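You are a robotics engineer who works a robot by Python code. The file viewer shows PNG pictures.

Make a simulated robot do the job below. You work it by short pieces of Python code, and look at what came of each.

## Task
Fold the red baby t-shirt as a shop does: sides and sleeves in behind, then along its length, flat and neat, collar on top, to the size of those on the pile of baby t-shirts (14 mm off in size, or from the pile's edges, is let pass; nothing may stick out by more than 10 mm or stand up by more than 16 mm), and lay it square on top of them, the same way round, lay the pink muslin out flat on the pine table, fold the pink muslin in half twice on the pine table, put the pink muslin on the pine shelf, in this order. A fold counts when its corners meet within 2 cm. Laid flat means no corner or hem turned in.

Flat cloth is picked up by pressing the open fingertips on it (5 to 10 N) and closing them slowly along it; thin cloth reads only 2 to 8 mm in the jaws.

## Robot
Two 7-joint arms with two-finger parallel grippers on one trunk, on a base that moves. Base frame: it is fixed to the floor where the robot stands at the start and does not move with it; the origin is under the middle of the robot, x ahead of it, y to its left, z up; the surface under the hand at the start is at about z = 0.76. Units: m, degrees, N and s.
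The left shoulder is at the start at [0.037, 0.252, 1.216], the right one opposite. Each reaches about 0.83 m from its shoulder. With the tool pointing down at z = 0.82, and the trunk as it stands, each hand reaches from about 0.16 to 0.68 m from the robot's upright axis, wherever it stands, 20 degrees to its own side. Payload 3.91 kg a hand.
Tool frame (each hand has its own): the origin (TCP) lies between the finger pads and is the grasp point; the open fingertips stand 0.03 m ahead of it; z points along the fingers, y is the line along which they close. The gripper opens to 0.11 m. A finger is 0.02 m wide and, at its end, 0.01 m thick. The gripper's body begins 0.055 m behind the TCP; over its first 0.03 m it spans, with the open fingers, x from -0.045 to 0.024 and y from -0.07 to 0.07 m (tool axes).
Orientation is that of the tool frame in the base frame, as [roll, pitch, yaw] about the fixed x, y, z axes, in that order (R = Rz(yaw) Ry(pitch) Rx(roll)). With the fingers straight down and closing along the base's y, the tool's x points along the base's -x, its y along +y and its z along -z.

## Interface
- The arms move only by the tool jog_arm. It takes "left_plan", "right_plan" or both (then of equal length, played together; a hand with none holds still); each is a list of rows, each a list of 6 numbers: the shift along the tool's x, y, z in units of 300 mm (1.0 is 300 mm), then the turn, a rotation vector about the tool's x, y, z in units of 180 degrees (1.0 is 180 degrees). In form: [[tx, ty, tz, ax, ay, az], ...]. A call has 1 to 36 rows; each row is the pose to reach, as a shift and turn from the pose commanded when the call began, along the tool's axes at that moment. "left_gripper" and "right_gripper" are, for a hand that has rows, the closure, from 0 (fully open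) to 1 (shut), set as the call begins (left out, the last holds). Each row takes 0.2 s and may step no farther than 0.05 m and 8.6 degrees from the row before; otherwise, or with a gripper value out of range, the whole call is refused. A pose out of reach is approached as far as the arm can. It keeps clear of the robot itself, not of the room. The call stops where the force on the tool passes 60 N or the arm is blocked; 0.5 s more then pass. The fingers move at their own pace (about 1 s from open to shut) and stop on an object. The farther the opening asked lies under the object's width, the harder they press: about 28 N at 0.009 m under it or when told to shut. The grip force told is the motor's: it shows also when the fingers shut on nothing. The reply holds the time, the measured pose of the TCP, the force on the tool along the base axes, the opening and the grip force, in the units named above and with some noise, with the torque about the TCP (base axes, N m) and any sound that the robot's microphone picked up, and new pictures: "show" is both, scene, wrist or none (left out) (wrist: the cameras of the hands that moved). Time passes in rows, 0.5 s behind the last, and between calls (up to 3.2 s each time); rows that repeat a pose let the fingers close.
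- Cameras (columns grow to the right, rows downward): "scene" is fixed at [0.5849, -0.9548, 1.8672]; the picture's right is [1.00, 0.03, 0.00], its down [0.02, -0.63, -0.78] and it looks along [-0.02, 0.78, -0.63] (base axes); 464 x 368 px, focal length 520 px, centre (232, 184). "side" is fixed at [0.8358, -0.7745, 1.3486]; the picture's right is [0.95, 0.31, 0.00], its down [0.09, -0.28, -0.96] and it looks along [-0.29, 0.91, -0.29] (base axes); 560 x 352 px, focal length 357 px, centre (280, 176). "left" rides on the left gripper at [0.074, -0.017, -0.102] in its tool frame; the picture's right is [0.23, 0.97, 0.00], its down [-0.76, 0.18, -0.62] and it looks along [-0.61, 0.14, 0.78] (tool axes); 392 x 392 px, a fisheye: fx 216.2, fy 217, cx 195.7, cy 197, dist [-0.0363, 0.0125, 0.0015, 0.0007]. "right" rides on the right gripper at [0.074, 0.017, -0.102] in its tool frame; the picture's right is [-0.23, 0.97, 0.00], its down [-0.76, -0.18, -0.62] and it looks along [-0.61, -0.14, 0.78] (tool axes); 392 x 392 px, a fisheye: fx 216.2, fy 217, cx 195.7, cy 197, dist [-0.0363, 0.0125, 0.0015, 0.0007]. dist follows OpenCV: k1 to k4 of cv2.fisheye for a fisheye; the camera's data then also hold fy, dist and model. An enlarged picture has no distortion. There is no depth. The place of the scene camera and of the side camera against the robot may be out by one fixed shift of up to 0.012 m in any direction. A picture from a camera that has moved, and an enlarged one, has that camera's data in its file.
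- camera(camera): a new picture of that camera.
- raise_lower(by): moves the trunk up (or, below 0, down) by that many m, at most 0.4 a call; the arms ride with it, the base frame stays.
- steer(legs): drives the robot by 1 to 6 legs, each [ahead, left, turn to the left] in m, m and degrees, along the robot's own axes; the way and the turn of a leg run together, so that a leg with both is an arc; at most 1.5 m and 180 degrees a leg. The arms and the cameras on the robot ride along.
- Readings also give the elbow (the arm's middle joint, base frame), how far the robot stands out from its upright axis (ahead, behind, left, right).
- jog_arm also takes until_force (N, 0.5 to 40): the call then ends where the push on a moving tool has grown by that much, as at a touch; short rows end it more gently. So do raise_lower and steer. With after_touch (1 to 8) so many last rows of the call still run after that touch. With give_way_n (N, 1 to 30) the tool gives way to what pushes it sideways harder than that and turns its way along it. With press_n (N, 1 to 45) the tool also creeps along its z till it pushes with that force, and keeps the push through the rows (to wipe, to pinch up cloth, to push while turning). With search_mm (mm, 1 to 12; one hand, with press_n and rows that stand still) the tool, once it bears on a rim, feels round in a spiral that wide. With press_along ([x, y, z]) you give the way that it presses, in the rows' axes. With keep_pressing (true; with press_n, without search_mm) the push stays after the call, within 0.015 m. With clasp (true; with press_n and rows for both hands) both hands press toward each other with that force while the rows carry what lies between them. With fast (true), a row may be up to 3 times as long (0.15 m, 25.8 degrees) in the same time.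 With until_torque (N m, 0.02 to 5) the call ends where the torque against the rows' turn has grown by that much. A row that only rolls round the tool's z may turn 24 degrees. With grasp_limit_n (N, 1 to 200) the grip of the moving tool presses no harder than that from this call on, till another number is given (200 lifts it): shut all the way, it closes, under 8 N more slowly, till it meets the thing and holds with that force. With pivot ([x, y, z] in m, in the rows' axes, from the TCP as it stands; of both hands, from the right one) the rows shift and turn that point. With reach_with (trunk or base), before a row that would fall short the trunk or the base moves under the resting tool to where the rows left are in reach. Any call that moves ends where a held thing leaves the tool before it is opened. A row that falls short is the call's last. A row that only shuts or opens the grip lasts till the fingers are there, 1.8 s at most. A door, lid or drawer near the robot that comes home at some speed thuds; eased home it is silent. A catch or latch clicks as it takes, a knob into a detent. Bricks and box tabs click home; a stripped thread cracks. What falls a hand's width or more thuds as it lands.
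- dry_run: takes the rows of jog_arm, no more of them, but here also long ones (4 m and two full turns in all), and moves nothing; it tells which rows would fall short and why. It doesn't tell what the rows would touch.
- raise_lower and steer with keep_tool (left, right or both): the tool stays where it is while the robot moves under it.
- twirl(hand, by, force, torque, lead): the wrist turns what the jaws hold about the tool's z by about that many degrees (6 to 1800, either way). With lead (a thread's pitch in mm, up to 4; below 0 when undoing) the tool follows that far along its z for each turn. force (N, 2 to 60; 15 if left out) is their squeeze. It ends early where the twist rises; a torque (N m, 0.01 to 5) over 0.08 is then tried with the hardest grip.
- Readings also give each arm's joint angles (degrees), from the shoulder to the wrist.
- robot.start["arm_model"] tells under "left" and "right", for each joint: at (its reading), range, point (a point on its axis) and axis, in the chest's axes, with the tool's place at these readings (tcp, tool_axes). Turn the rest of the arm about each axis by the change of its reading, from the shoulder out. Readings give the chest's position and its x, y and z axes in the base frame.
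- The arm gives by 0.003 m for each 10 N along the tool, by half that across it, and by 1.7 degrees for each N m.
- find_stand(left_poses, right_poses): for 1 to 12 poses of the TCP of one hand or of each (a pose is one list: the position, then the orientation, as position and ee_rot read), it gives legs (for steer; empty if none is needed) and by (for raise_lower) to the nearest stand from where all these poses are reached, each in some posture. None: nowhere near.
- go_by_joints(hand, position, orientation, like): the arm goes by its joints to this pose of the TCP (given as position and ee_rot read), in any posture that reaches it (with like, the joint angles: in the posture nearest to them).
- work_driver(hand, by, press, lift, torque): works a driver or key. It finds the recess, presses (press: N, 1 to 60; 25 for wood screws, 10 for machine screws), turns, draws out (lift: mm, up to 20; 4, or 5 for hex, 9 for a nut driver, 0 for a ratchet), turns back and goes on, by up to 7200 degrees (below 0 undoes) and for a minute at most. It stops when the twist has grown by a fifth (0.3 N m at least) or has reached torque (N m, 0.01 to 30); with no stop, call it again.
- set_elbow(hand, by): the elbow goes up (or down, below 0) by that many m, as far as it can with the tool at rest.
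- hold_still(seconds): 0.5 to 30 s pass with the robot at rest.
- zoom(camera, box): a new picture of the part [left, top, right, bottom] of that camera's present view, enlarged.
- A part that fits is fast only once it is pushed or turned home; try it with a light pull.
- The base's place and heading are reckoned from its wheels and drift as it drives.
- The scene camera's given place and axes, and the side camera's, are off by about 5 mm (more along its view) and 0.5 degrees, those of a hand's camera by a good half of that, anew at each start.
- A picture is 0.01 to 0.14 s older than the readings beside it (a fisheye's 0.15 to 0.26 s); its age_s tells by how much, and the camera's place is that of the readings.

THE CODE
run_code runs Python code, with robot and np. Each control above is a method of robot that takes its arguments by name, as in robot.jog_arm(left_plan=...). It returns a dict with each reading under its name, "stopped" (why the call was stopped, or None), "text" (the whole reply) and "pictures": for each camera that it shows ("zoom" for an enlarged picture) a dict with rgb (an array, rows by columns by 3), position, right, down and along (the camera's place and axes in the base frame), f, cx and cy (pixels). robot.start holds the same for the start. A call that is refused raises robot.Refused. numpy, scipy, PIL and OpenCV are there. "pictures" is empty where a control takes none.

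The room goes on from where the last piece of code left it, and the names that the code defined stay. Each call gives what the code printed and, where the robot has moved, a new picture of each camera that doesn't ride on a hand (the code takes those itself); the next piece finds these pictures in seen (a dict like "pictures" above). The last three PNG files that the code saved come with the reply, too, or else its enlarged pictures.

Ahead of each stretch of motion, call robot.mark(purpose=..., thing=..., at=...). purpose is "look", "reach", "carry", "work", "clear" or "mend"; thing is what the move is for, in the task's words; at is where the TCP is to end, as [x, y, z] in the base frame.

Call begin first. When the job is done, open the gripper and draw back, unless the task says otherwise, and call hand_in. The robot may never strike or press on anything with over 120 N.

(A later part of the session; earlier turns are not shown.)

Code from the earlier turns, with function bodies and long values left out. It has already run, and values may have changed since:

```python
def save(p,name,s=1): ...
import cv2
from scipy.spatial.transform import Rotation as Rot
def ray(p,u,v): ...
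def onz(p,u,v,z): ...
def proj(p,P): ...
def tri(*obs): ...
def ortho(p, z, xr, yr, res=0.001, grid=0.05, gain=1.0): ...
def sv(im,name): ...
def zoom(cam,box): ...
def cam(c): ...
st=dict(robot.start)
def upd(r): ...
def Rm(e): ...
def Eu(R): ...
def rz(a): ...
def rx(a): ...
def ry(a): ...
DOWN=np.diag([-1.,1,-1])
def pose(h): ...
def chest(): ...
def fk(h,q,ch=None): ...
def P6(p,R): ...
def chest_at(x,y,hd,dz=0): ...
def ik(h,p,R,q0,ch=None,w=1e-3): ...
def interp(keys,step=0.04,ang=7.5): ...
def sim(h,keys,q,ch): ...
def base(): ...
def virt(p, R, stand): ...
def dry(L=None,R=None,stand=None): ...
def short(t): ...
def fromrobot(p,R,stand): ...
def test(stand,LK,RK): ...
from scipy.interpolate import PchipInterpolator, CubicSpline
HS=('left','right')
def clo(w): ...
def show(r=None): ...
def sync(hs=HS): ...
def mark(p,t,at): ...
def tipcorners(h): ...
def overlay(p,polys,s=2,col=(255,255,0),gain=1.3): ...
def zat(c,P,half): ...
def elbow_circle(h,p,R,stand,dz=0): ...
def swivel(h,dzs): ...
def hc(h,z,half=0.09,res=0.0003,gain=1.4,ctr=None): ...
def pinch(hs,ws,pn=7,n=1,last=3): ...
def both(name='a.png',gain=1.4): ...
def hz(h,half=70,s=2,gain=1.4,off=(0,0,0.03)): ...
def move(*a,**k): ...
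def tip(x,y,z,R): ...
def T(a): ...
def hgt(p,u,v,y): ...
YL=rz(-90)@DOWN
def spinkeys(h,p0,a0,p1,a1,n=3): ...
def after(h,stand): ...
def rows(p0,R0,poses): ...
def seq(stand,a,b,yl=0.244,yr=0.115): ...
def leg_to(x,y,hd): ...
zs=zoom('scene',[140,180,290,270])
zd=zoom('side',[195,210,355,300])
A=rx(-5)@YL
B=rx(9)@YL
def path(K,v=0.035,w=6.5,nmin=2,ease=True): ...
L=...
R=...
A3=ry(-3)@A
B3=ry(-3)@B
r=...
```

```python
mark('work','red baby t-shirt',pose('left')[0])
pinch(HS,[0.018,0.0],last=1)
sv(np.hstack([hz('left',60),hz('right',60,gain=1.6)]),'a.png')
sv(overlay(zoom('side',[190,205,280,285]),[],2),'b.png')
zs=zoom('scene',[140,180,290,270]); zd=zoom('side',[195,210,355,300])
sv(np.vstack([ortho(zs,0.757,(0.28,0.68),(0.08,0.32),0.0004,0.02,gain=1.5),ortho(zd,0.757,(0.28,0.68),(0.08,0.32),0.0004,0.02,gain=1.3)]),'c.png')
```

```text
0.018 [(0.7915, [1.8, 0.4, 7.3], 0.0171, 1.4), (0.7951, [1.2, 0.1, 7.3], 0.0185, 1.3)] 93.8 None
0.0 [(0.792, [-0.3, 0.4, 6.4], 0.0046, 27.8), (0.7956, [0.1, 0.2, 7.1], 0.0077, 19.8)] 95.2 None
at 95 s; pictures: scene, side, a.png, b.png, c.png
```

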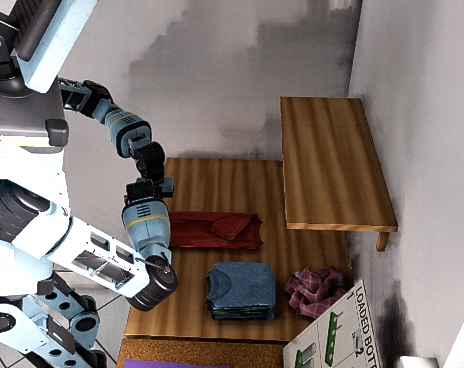

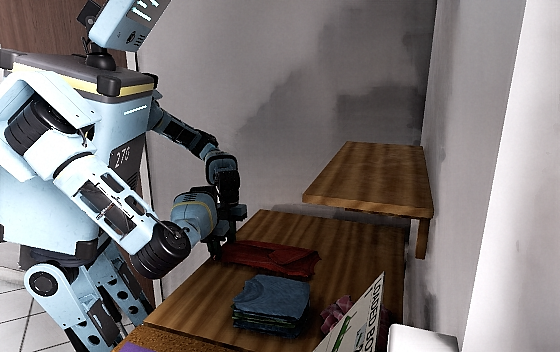

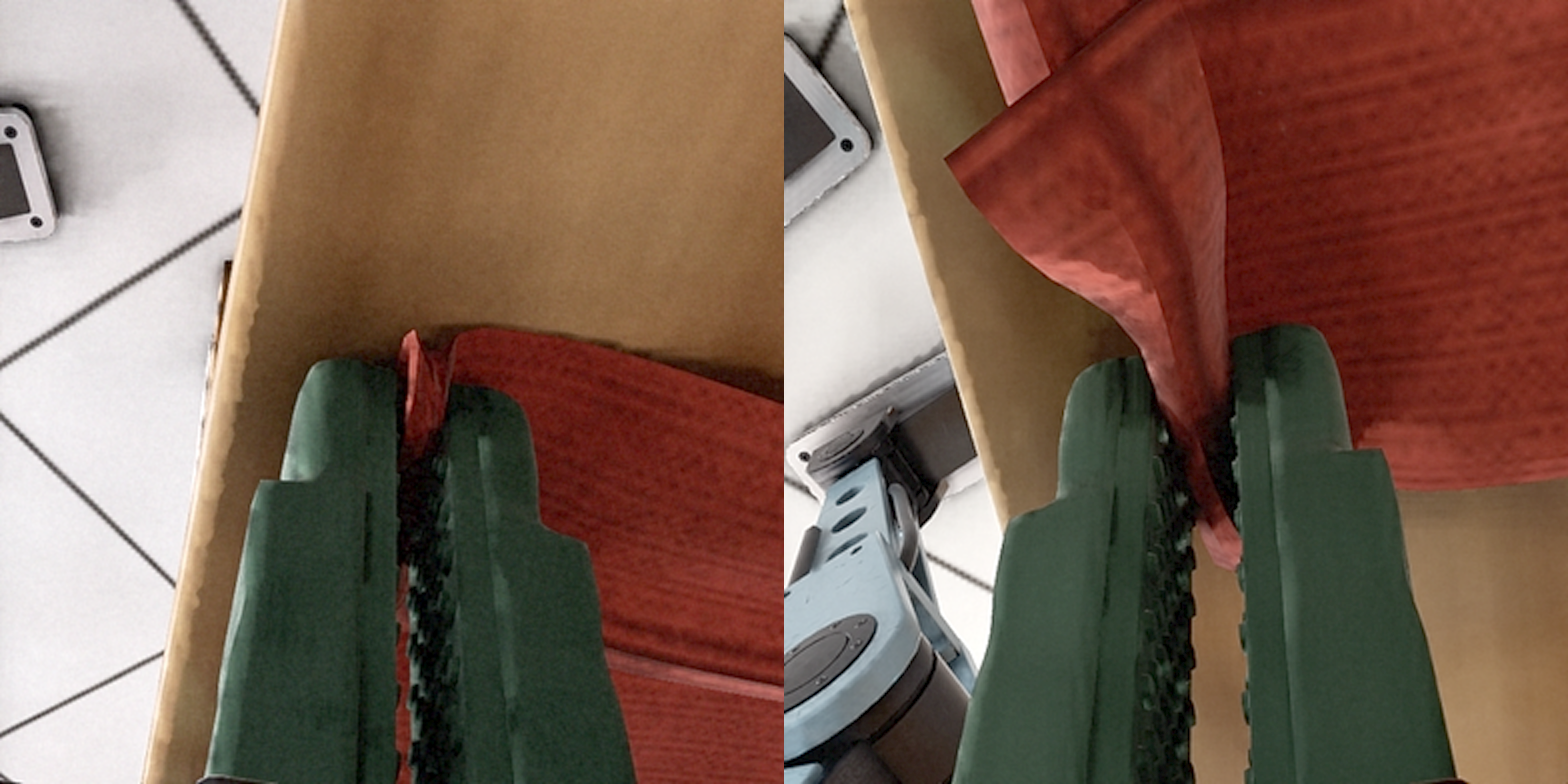

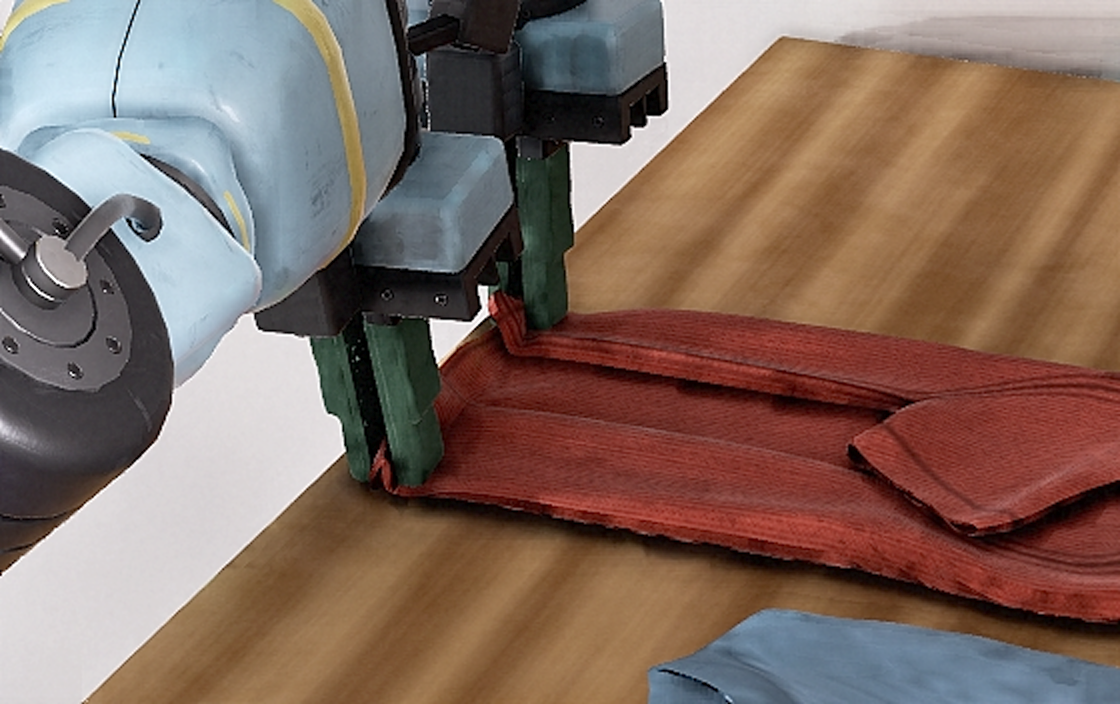

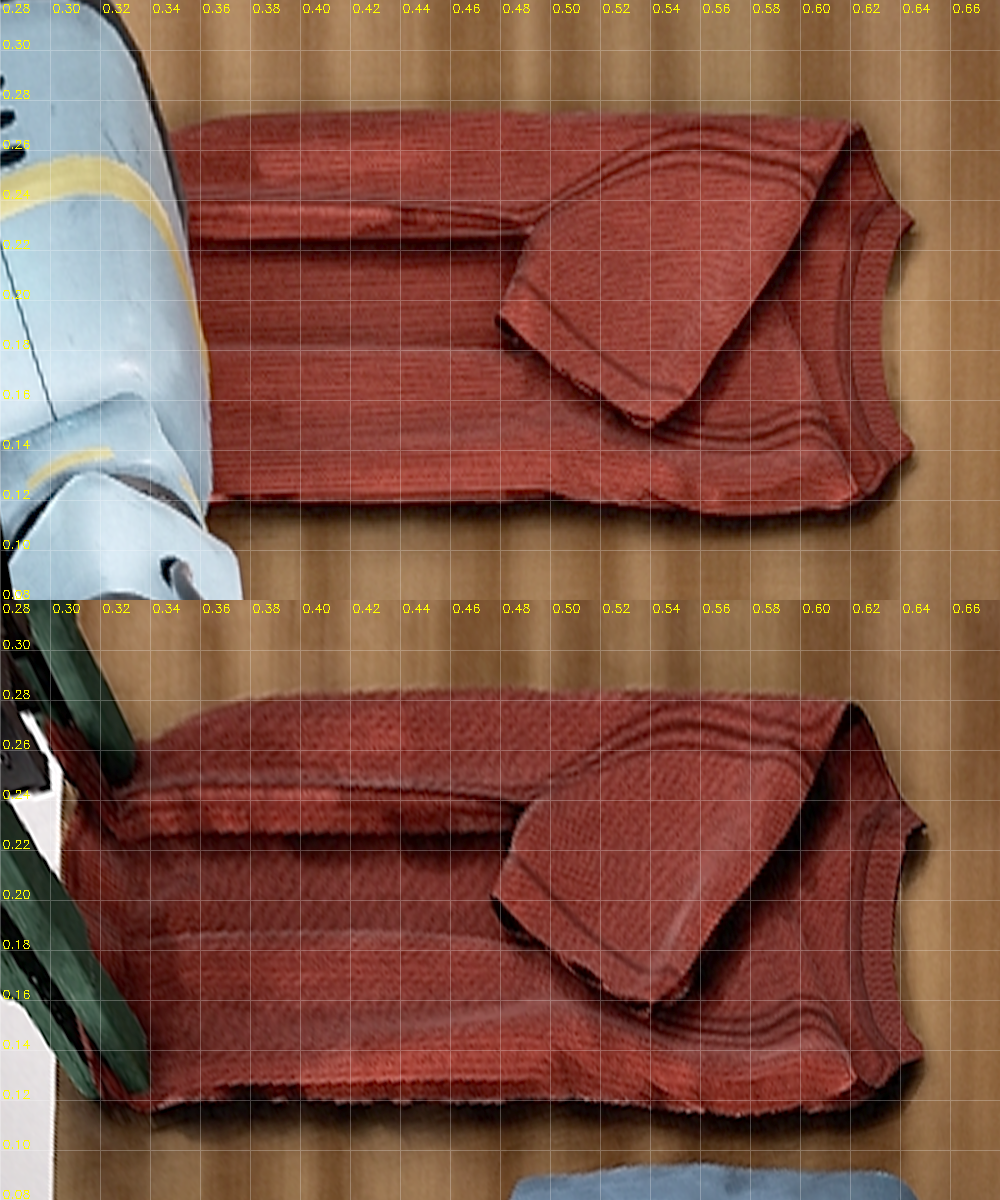

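```python
yl,yr=0.2435,0.1275
mark('work','red baby t-shirt',(0.601,yl,0.815))
def both_tips(pts,dyl=0,dyr=0,dxr=0.003,dzr=0.004):
    return dict(L=[tip(x,yl+dyl,z,ry(a)@A) for x,z,a in pts],R=[tip(x+dxr,yr+dyr,z+dzr,ry(a)@B) for x,z,a in pts])
r=move(**both_tips([(0.328,0.79,-3),(0.35,0.828,-3),(0.398,0.870,-2),(0.462,0.888,0)]),v=0.02)
r=upd(robot.raise_lower(by=-0.08,keep_tool='both')); sync(); show(r)
sv(overlay(zoom('side',[210,180,340,290]),[],2),'b.png'); both('a.png')
print(short(dry(**both_tips([(0.527,0.872,2),(0.576,0.83,4),(0.601,0.785,5),(0.625,0.785,5)]))))
```

```text
left [0.4619, 0.2461, 0.9152] [179.9, 4.8, 89.9] F [0.3, 0.0, -0.1] w 0.0046 g 28.4 elb [0.205, 0.4341, 1.0951] q [79.1, 26.0, -73.2, 89.3, -109.9, 90.8, 129.0]
right [0.4659, 0.1236, 0.9182] [-179.6, -8.5, 89.8] F [-0.3, 0.1, -0.1] w 0.0073 g 19.4 elb [0.4382, -0.2079, 1.0561] q [72.4, 14.9, -68.3, 93.9, -121.2, 93.9, -0.4]
t 98.3 base [0.0399, -0.0203, 19.9] chest [0.0486, -0.0195, 1.2306] out [0.55, 0.28, 0.45, 0.38] stopped None
left joints allow a turn about the tool's z of: [300.0, -60.0]
right joints allow a turn about the tool's z of: [190.0, -180.0]
stops so far: 1
left [0.4623, 0.2461, 0.9166] [179.8, 4.8, 90.0] F [0.0, 0.0, 0.1] w 0.0046 g 28.1 elb [0.2349, 0.4579, 1.03] q [94.1, 28.1, -65.8, 101.3, -104.5, 102.3, 137.2]
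right [0.466, 0.1233, 0.9194] [-179.7, -8.6, 89.9] F [-0.3, 0.1, 0.0] w 0.0073 g 19.6 elb [0.4759, -0.1879, 0.9831] q [86.3, 13.6, -60.1, 104.8, -116.8, 107.7, 7.1]
t 100.2 base [0.0399, -0.0203, 19.9] chest [0.0804, -0.0079, 1.1461] out [0.55, 0.29, 0.46, 0.37] stopped None
stops so far: 1
left: row 4 (row 4: the arm is stretched; short by 0.006 m and 0.0 degrees; the last pose is in reach with the trunk moved by -0.05 m)
at 100 s; pictures: scene, side, b.png, a.png
```

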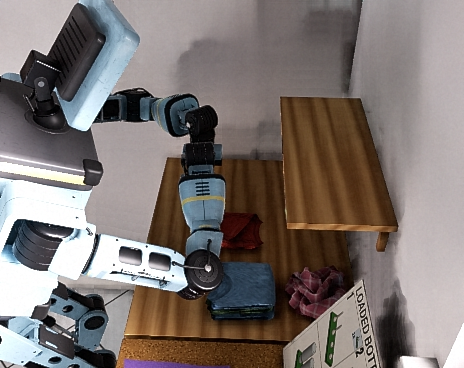

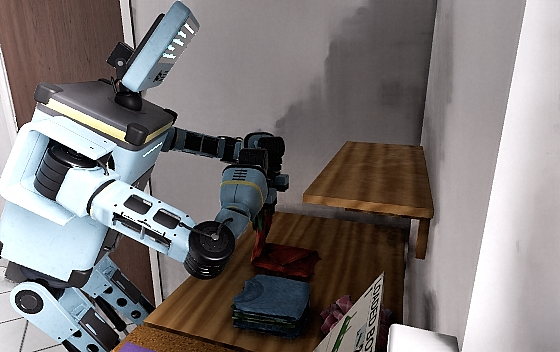

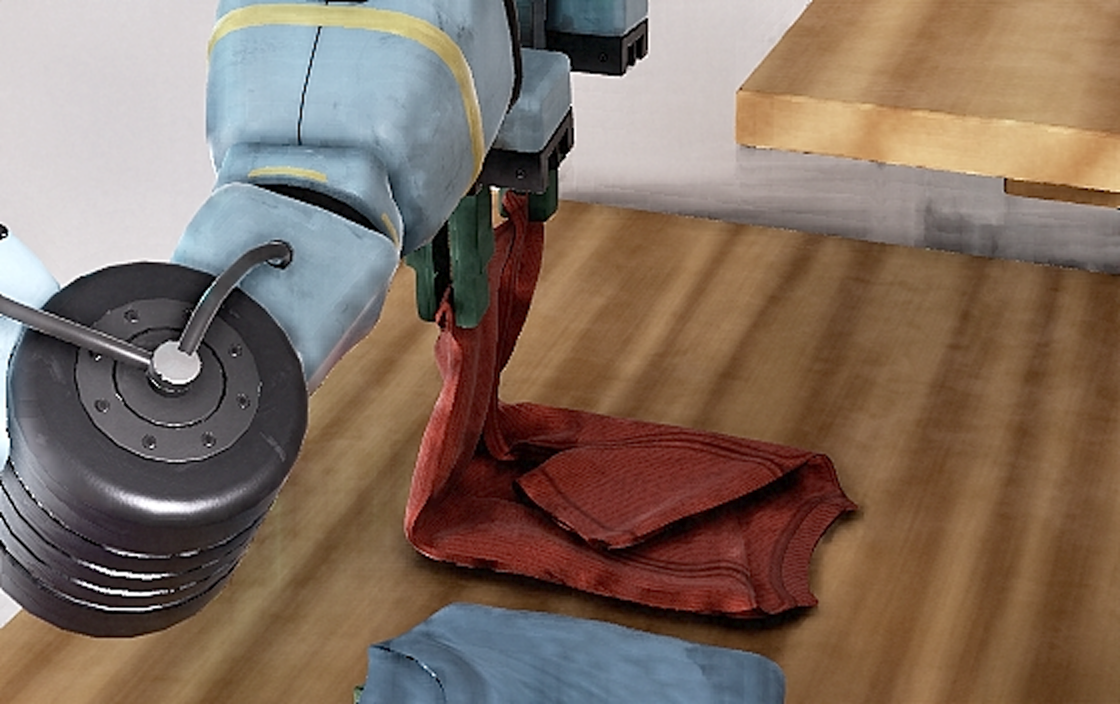

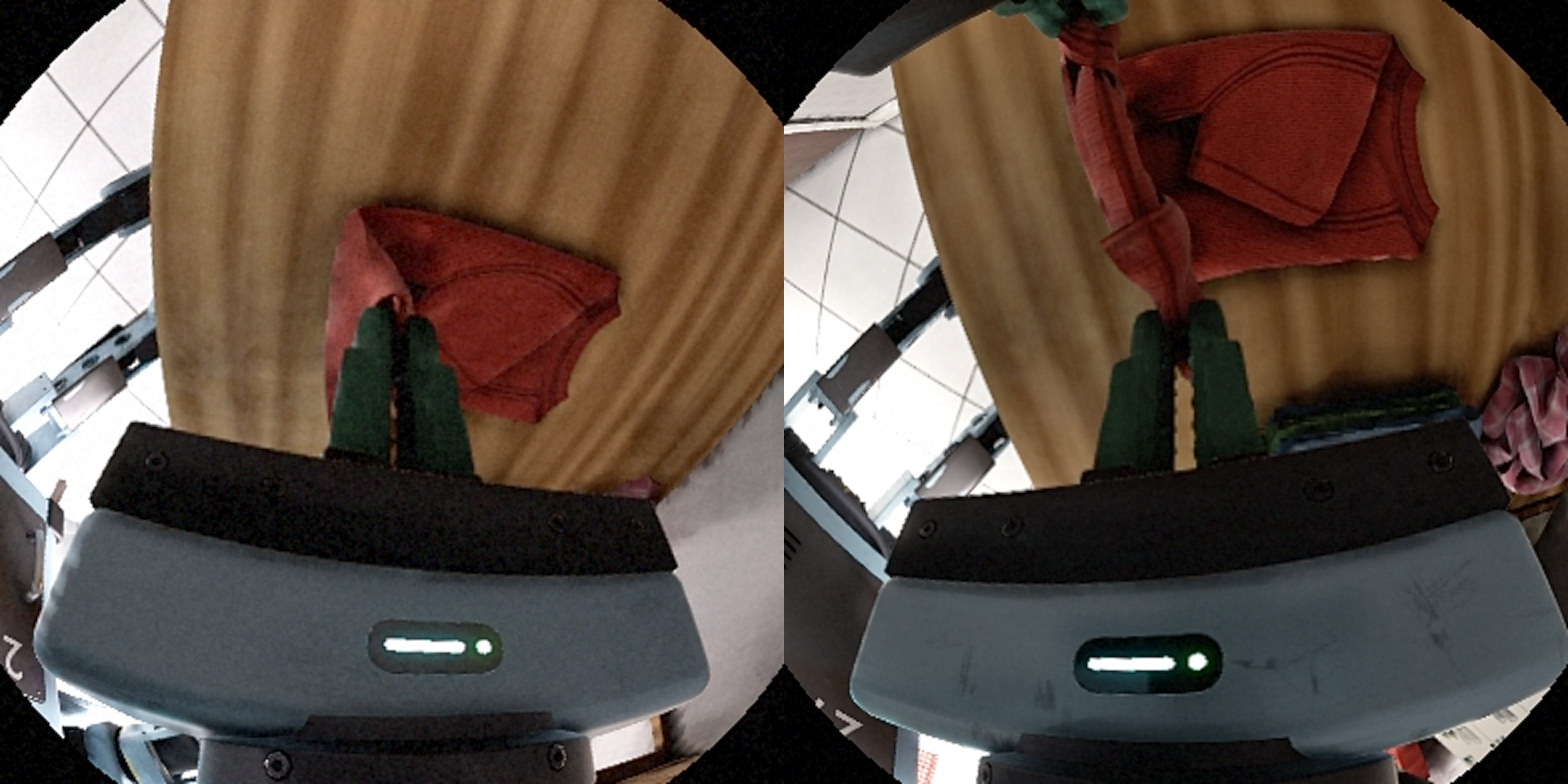

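```python
r=move(**both_tips([(0.528,0.874,2),(0.576,0.830,4),(0.597,0.788,5)],dyl=0.001),v=0.017)
sv(overlay(zoom('side',[235,205,345,290]),[],2),'b.png'); pl,pr=both('a.png')
sv(np.hstack([ortho(pl,0.768,(0.42,0.68),(0.08,0.32),0.0004,0.02,gain=1.4),ortho(pr,0.772,(0.42,0.68),(0.08,0.32),0.0004,0.02,gain=1.6)]),'c.png')
```

```text
left [0.5989, 0.247, 0.8145] [-174.5, 5.2, 90.6] F [0.0, -0.3, 0.7] w 0.0042 g 27.8 elb [0.3171, 0.327, 1.0398] q [98.6, 1.7, -74.7, 40.4, -106.2, 89.0, 107.0]
right [0.6021, 0.123, 0.8201] [-174.7, -8.8, 89.3] F [-0.4, 0.2, 0.1] w 0.0073 g 19.1 elb [0.484, -0.183, 0.999] q [90.2, 13.6, -67.2, 68.7, -111.8, 87.8, -20.7]
t 103.3 base [0.0399, -0.0202, 19.9] chest [0.0806, -0.0079, 1.1455] out [0.7, 0.29, 0.31, 0.38] stopped None
left joints allow a turn about the tool's z of: [280.0, -60.0]
right joints allow a turn about the tool's z of: [210.0, -150.0]
stops so far: 1
at 103 s; pictures: scene, side, b.png, a.png, c.png
```

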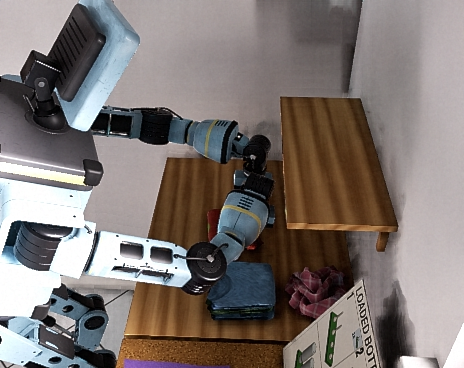

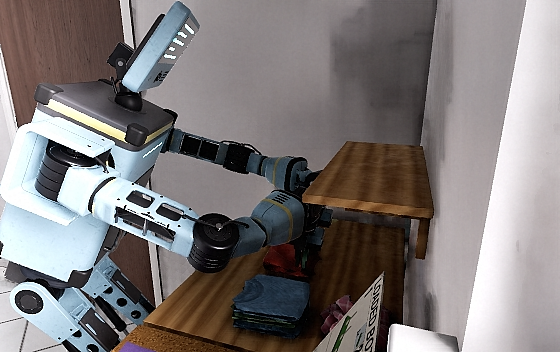

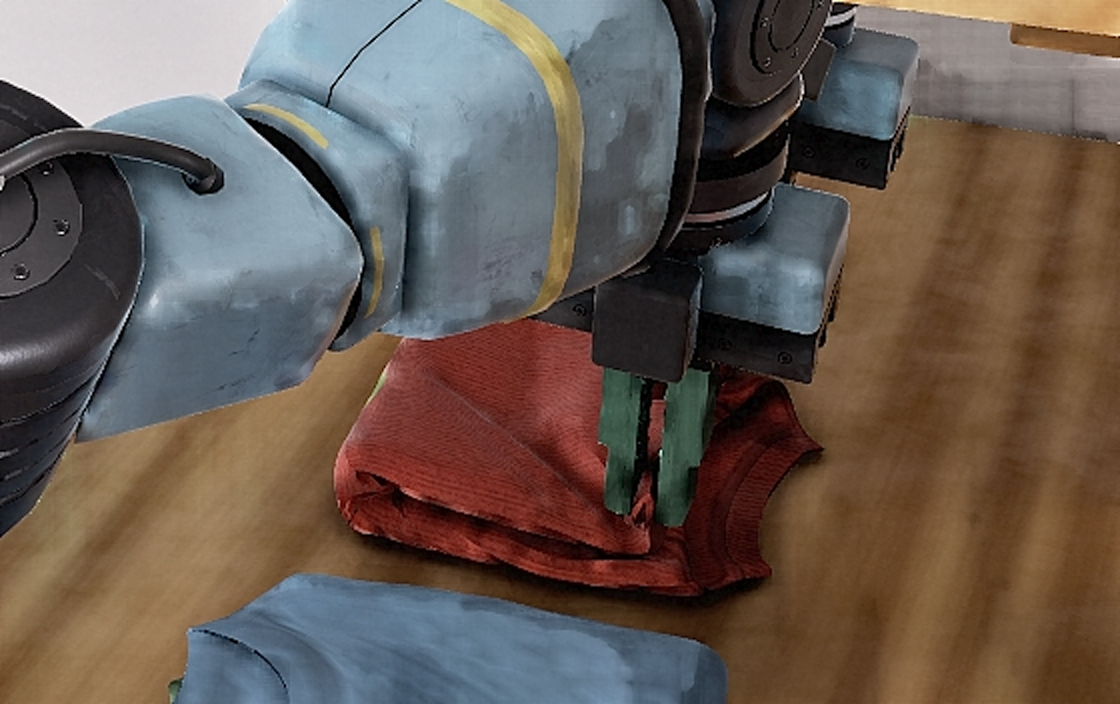

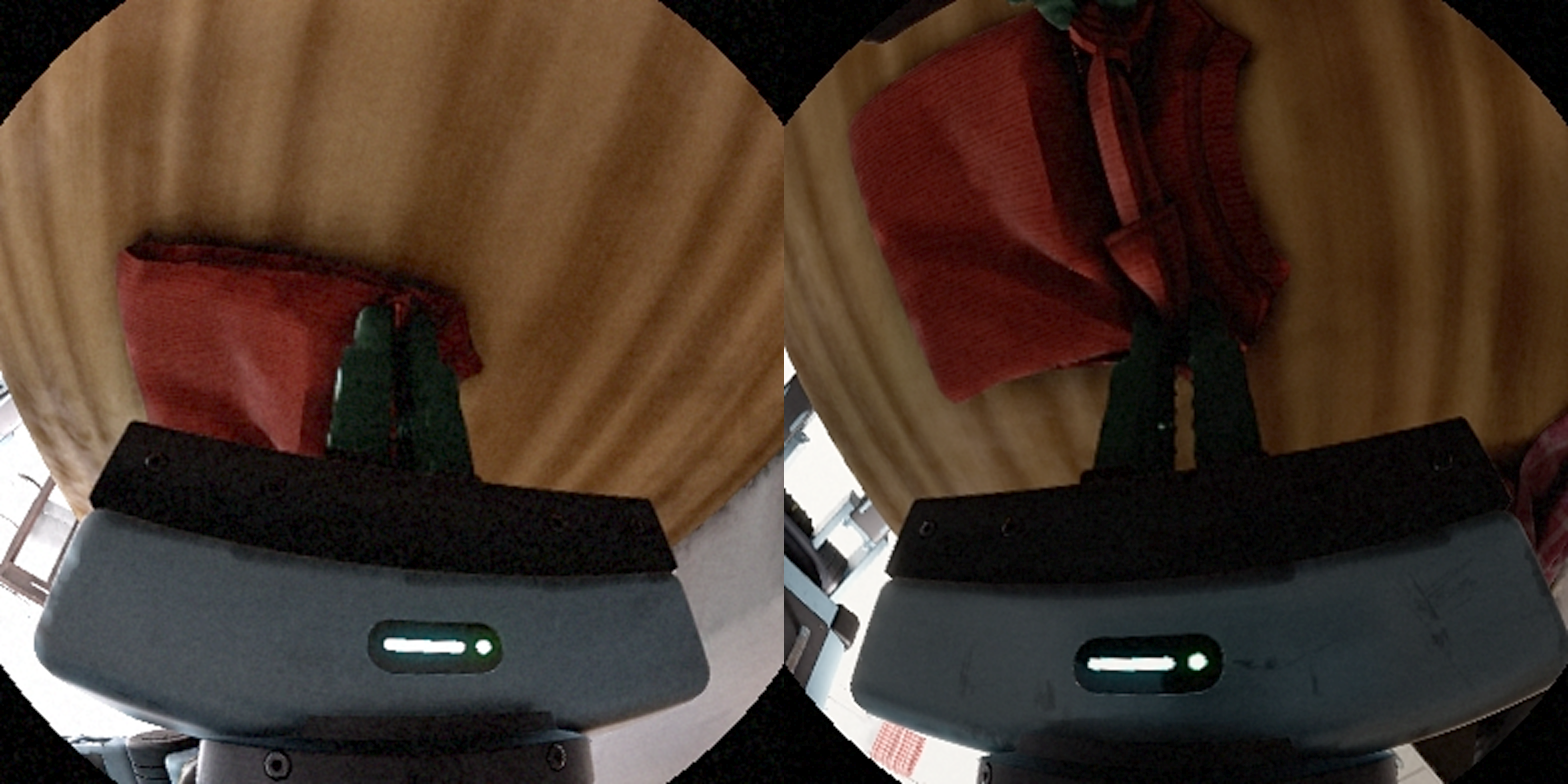

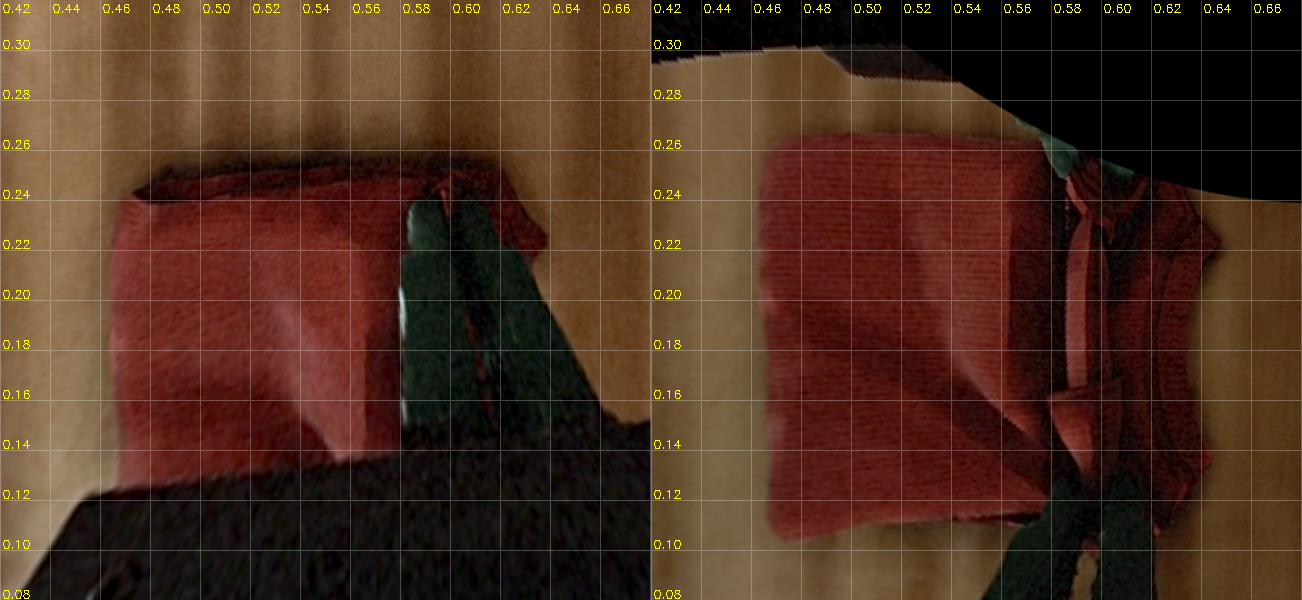

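```python
r=move(**both_tips([(0.606,0.785,3)],dyl=0.001),v=0.005,gl=0.03,gr=0.03,check=False,quiet=True)
a=overlay(zoom('side',[250,220,335,285]),[],1.4)
r=move(**both_tips([(0.620,0.781,0),(0.634,0.779,-2)],dyl=0.001),v=0.008)
b=overlay(zoom('side',[250,220,335,285]),[],1.4)
sv(np.hstack([a,b]),'b.png'); pl,pr=both('a.png',gain=1.7)
```

```text
left [0.6333, 0.2466, 0.8086] [177.8, 5.0, 89.4] F [0.1, 0.2, 0.2] w 0.0304 g 0.1 elb [0.3239, 0.3061, 1.0438] q [99.3, -2.1, -74.6, 32.3, -108.3, 80.3, 102.1]
right [0.6362, 0.1226, 0.8128] [178.1, -8.9, 90.4] F [-0.4, -0.1, -0.2] w 0.0294 g 0.2 elb [0.4849, -0.1789, 1.0052] q [91.5, 13.1, -69.1, 65.0, -116.7, 83.0, -23.4]
t 106.3 base [0.0399, -0.0203, 19.9] chest [0.0808, -0.0082, 1.1455] out [0.72, 0.29, 0.31, 0.38] stopped None
left joints allow a turn about the tool's z of: [270.0, -70.0]
right joints allow a turn about the tool's z of: [210.0, -150.0]
stops so far: 1
at 106 s; pictures: scene, side, b.png, a.png
```

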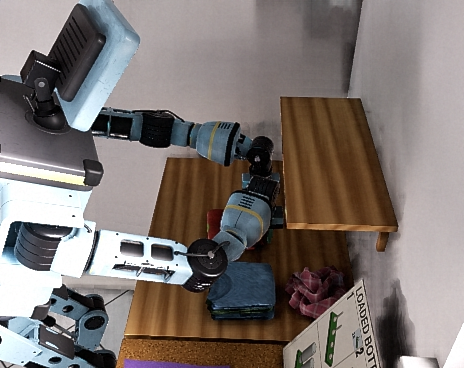

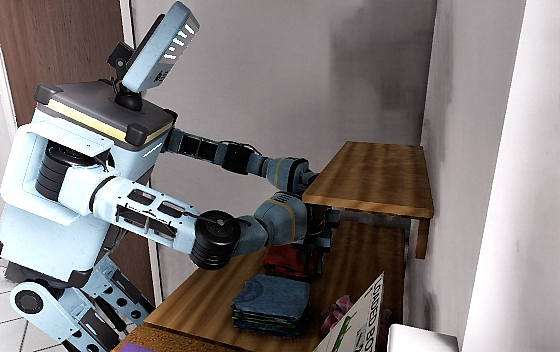

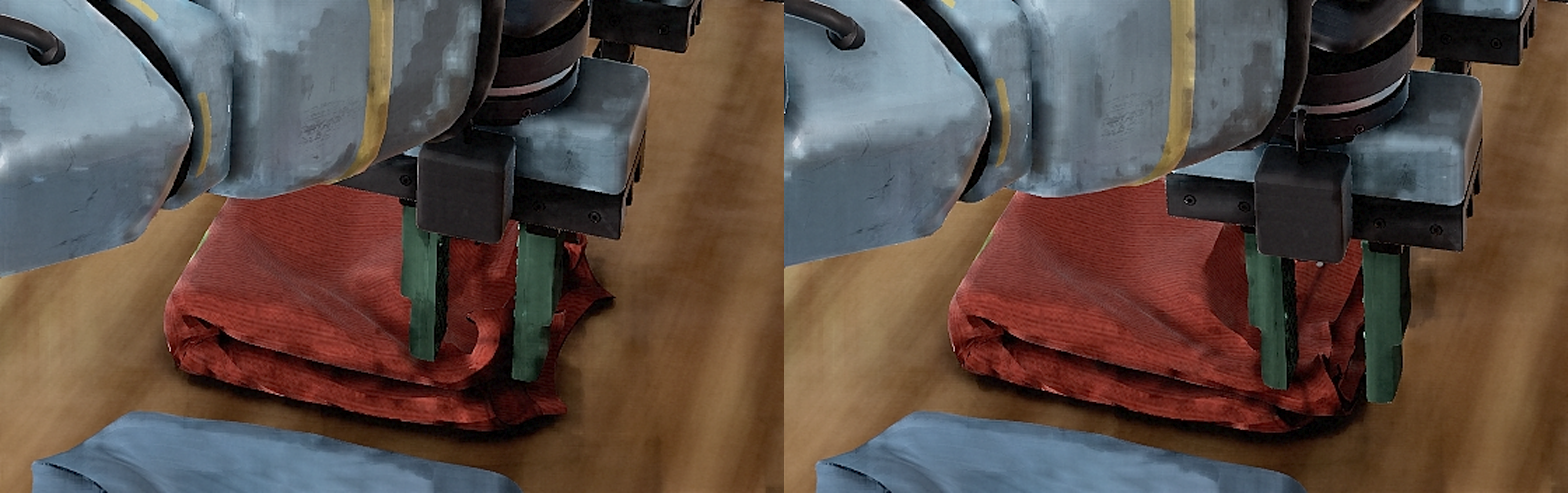

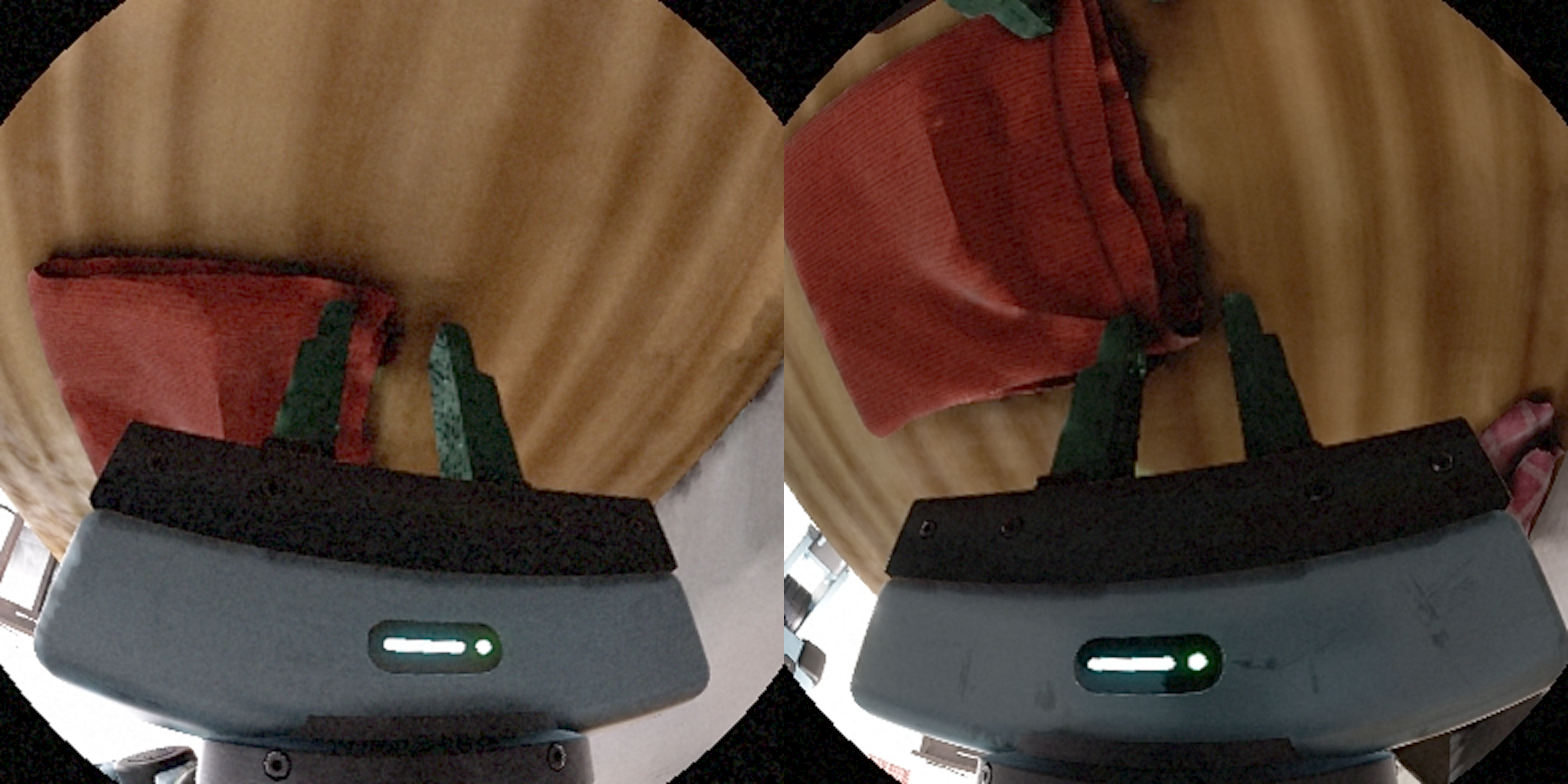

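```python
r=move(**both_tips([(0.634,0.7695,-2)],dyl=0.001),v=0.006,quiet=True); print(st['left_contact_force'],st['right_contact_force'])
mark('reach','red baby t-shirt',(0.48,0.245,0.80))
r=move(**both_tips([(0.630,0.80,-2),(0.56,0.845,0),(0.46,0.85,0)]),v=0.03,gl=0.04,gr=0.04)
zs=zoom('scene',[195,195,285,265]); zd=zoom('side',[250,225,335,285])
sv(np.hstack([overlay(zs,[],1.6),cv2.resize(overlay(zd,[],1.6),(937,589))]) if False else overlay(zd,[],2),'b.png')
pl=cam('left');pr=cam('right')
sv(np.hstack([ortho(pl,0.775,(0.42,0.68),(0.08,0.32),0.0005,0.02,gain=1.4),ortho(pr,0.779,(0.42,0.68),(0.08,0.32),0.0005,0.02,gain=1.6),ortho(zs,0.767,(0.42,0.68),(0.08,0.32),0.0005,0.02,gain=1.6)]),'c.png')
sv(overlay(zs,[],2,gain=1.6),'a.png')
```

```text
[-0.1, 0.1, 0.2] [-0.6, -0.2, 0.8]
left [0.4598, 0.245, 0.8796] [-179.9, 4.9, 89.8] F [0.3, 0.3, 0.1] w 0.0403 g 0.0 elb [0.2301, 0.463, 1.0283] q [94.3, 29.5, -72.2, 100.7, -104.8, 95.8, 136.8]
right [0.4622, 0.1238, 0.8831] [179.9, -9.2, 89.6] F [-0.2, 0.0, -0.1] w 0.0395 g 0.1 elb [0.482, -0.204, 0.9891] q [88.1, 16.8, -68.6, 105.0, -116.1, 98.6, 9.3]
t 110.2 base [0.0399, -0.0203, 19.9] chest [0.0807, -0.0081, 1.1456] out [0.55, 0.29, 0.46, 0.39] stopped None
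left joints allow a turn about the tool's z of: [310.0, -40.0]
right joints allow a turn about the tool's z of: [170.0, -190.0]
stops so far: 1
at 110 s; pictures: scene, side, b.png, c.png, a.png
```

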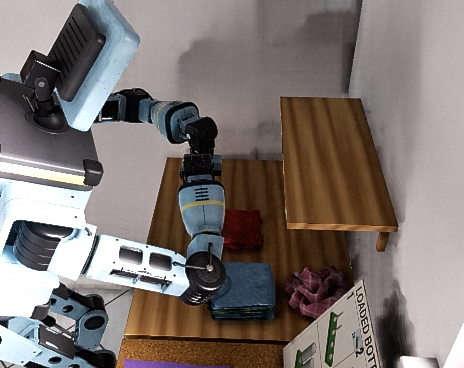

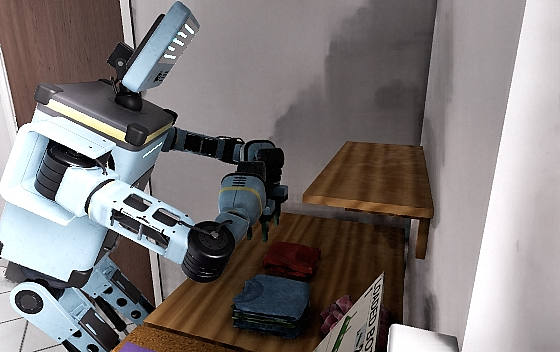

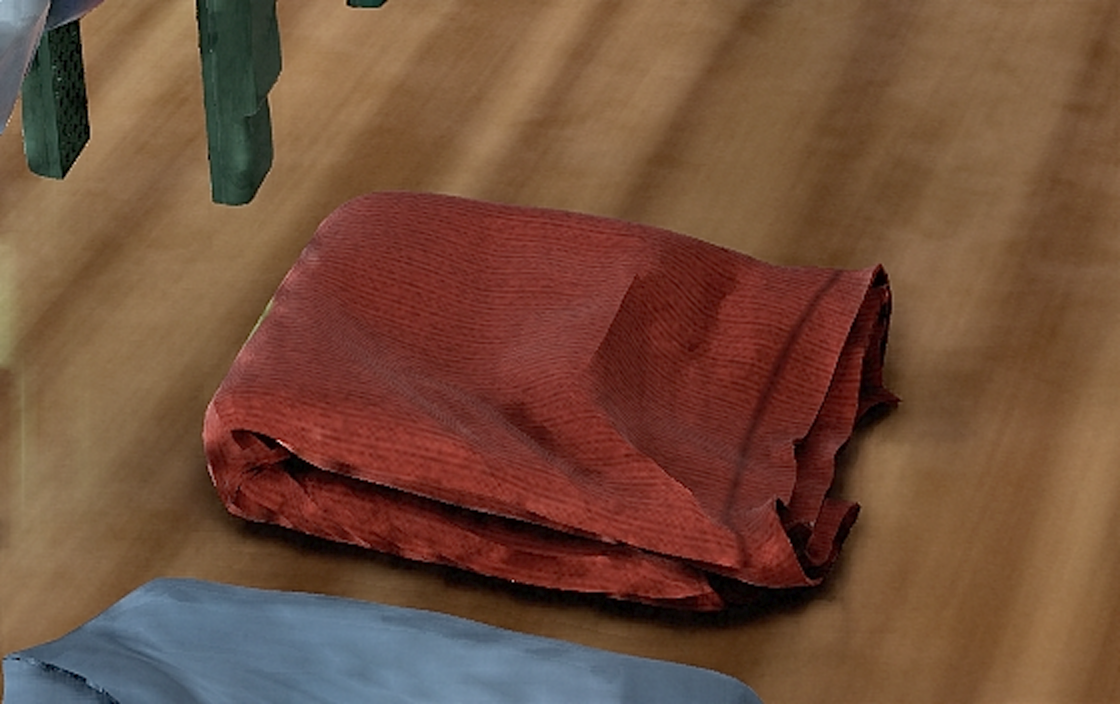

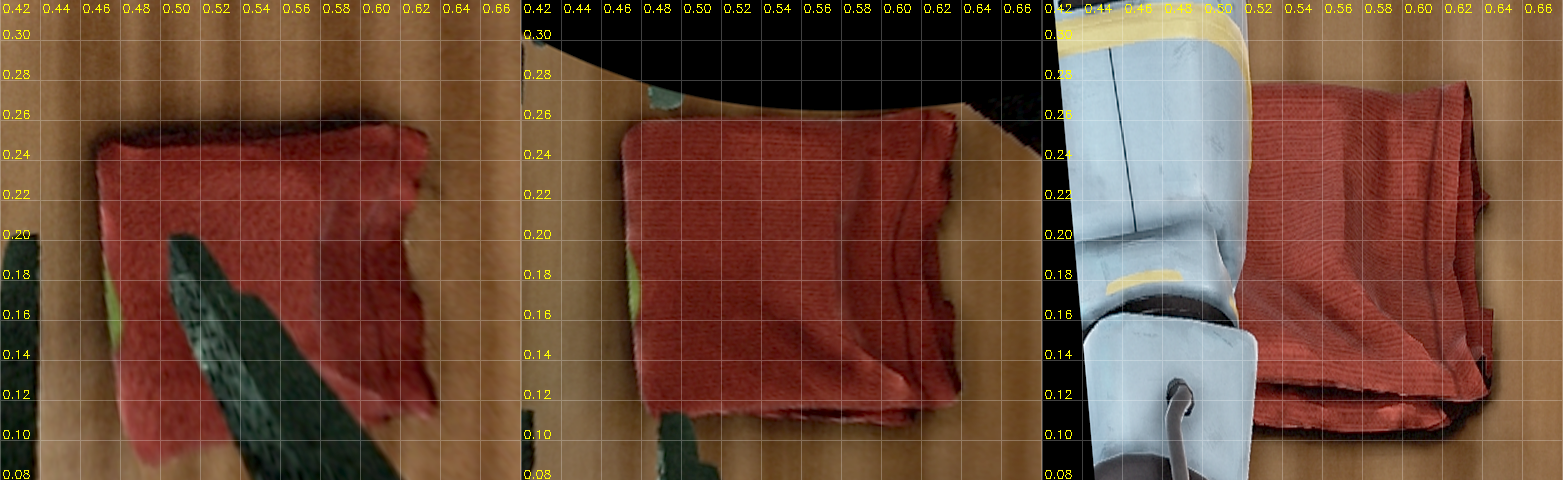

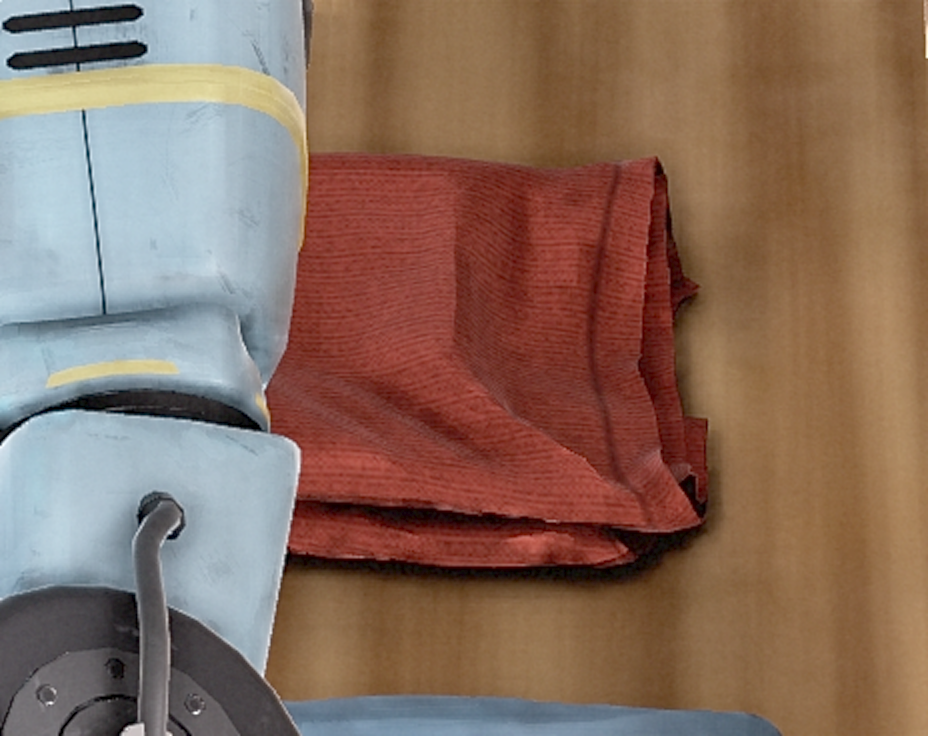

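```python
A=rx(-6)@YL; B=rx(10)@YL
A8=ry(-7)@A; B8=ry(-7)@B
r=move(L=[tip(0.478,0.238,0.815,A8),tip(0.478,0.238,0.790,A8),tip(0.473,0.238,0.774,A8)],R=[tip(0.490,0.126,0.819,B8),tip(0.490,0.126,0.794,B8),tip(0.478,0.126,0.778,B8)],v=0.010,gl=0.042,gr=0.044,quiet=True)
print(st['left_position'],st['left_contact_force'],st['right_position'],st['right_contact_force'],st['left_elbow'],st['stopped'])
sv(np.hstack([hz('left',70,gain=1.6),hz('right',70,gain=1.7)]),'a.png')
zd=zoom('side',[245,225,335,285]); sv(overlay(zd,[],2),'b.png')
```

```text
[0.469, 0.2415, 0.8044] [0.1, 0.3, 0.2] [0.4746, 0.121, 0.8065] [-0.4, 0.2, 0.1] [0.21, 0.4602, 0.991] None
at 113 s; pictures: scene, side, a.png, b.png
```

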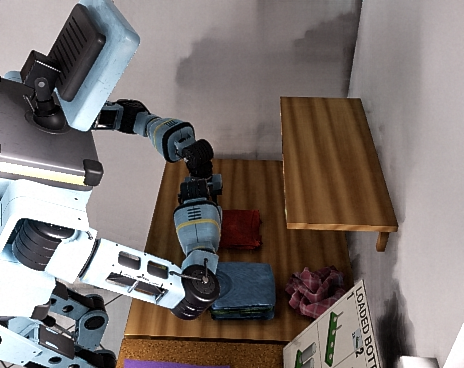

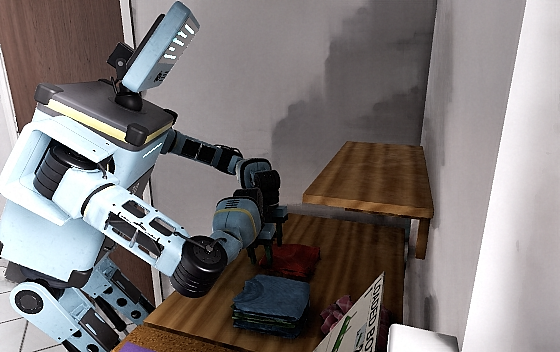

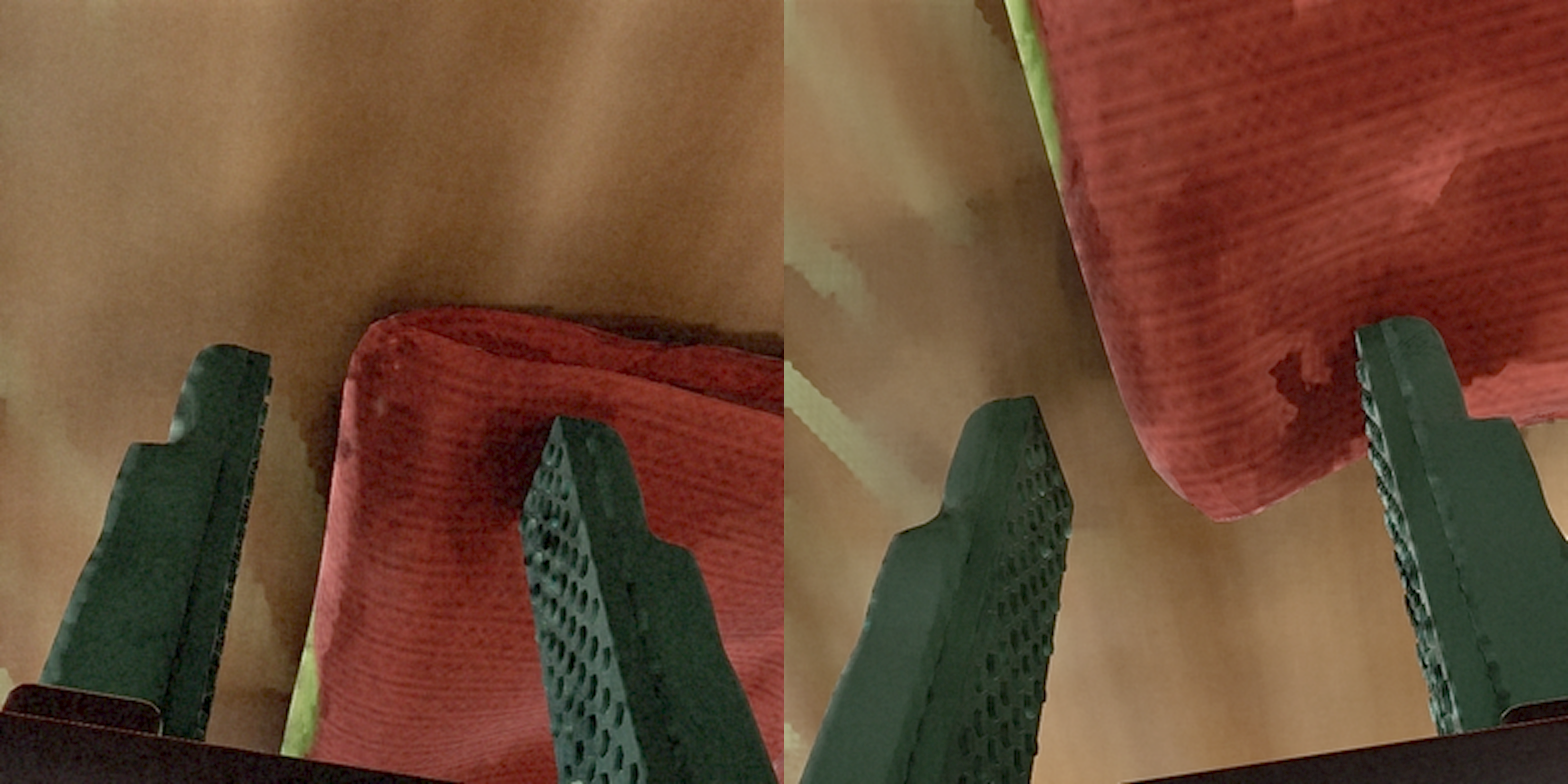

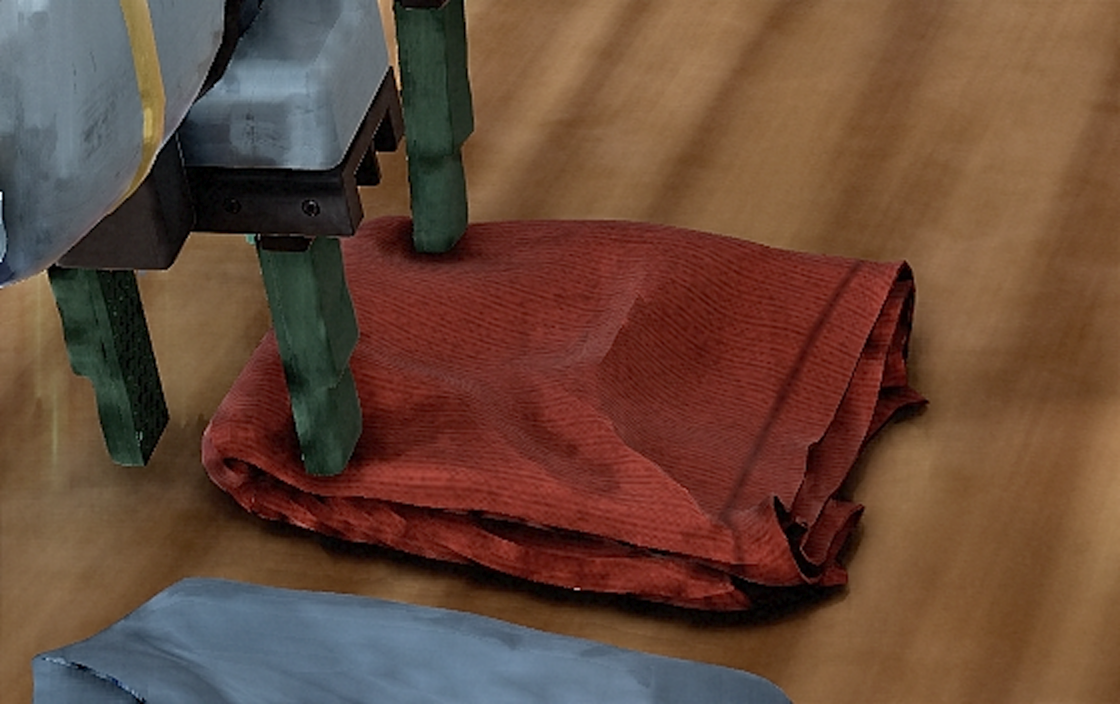

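```python
r=move(L=[tip(0.469,0.239,0.7695,A8)],R=[tip(0.473,0.126,0.7735,B8)],v=0.003,hold=6,press_n=7,ease=False,quiet=True)
print(st['left_position'],st['left_contact_force'],st['right_position'],st['right_contact_force'],st['stopped'])
a=overlay(zoom('side',[245,225,335,285]),[],1.4)
mark('carry','red baby t-shirt',(0.65,-0.06,0.855))
pinch(HS,[0.030,0.0],last=1)
sv(np.hstack([hz('left',60,gain=1.6),hz('right',60,gain=1.7)]),'a.png')
b=overlay(zoom('side',[245,225,335,285]),[],1.4); sv(np.hstack([a,b]),'b.png')
sv(overlay(zoom('side',[250,250,290,280]),[],1.6),'c.png')
```

```text
[0.4674, 0.2412, 0.7927] [1.4, 1.3, 6.6] [0.4706, 0.1218, 0.7972] [0.5, -0.2, 6.9] None
0.03 [(0.7931, [1.8, 0.4, 7.4], 0.0301, 2.2), (0.7974, [1.2, 0.0, 7.0], 0.0304, 2.0)] 115.5 None
0.0 [(0.7944, [0.7, 0.8, 7.2], 0.0059, 28.4), (0.7998, [1.7, 0.7, 9.0], 0.0084, 23.4)] 116.6 None
at 117 s; pictures: scene, side, a.png, b.png, c.png
```

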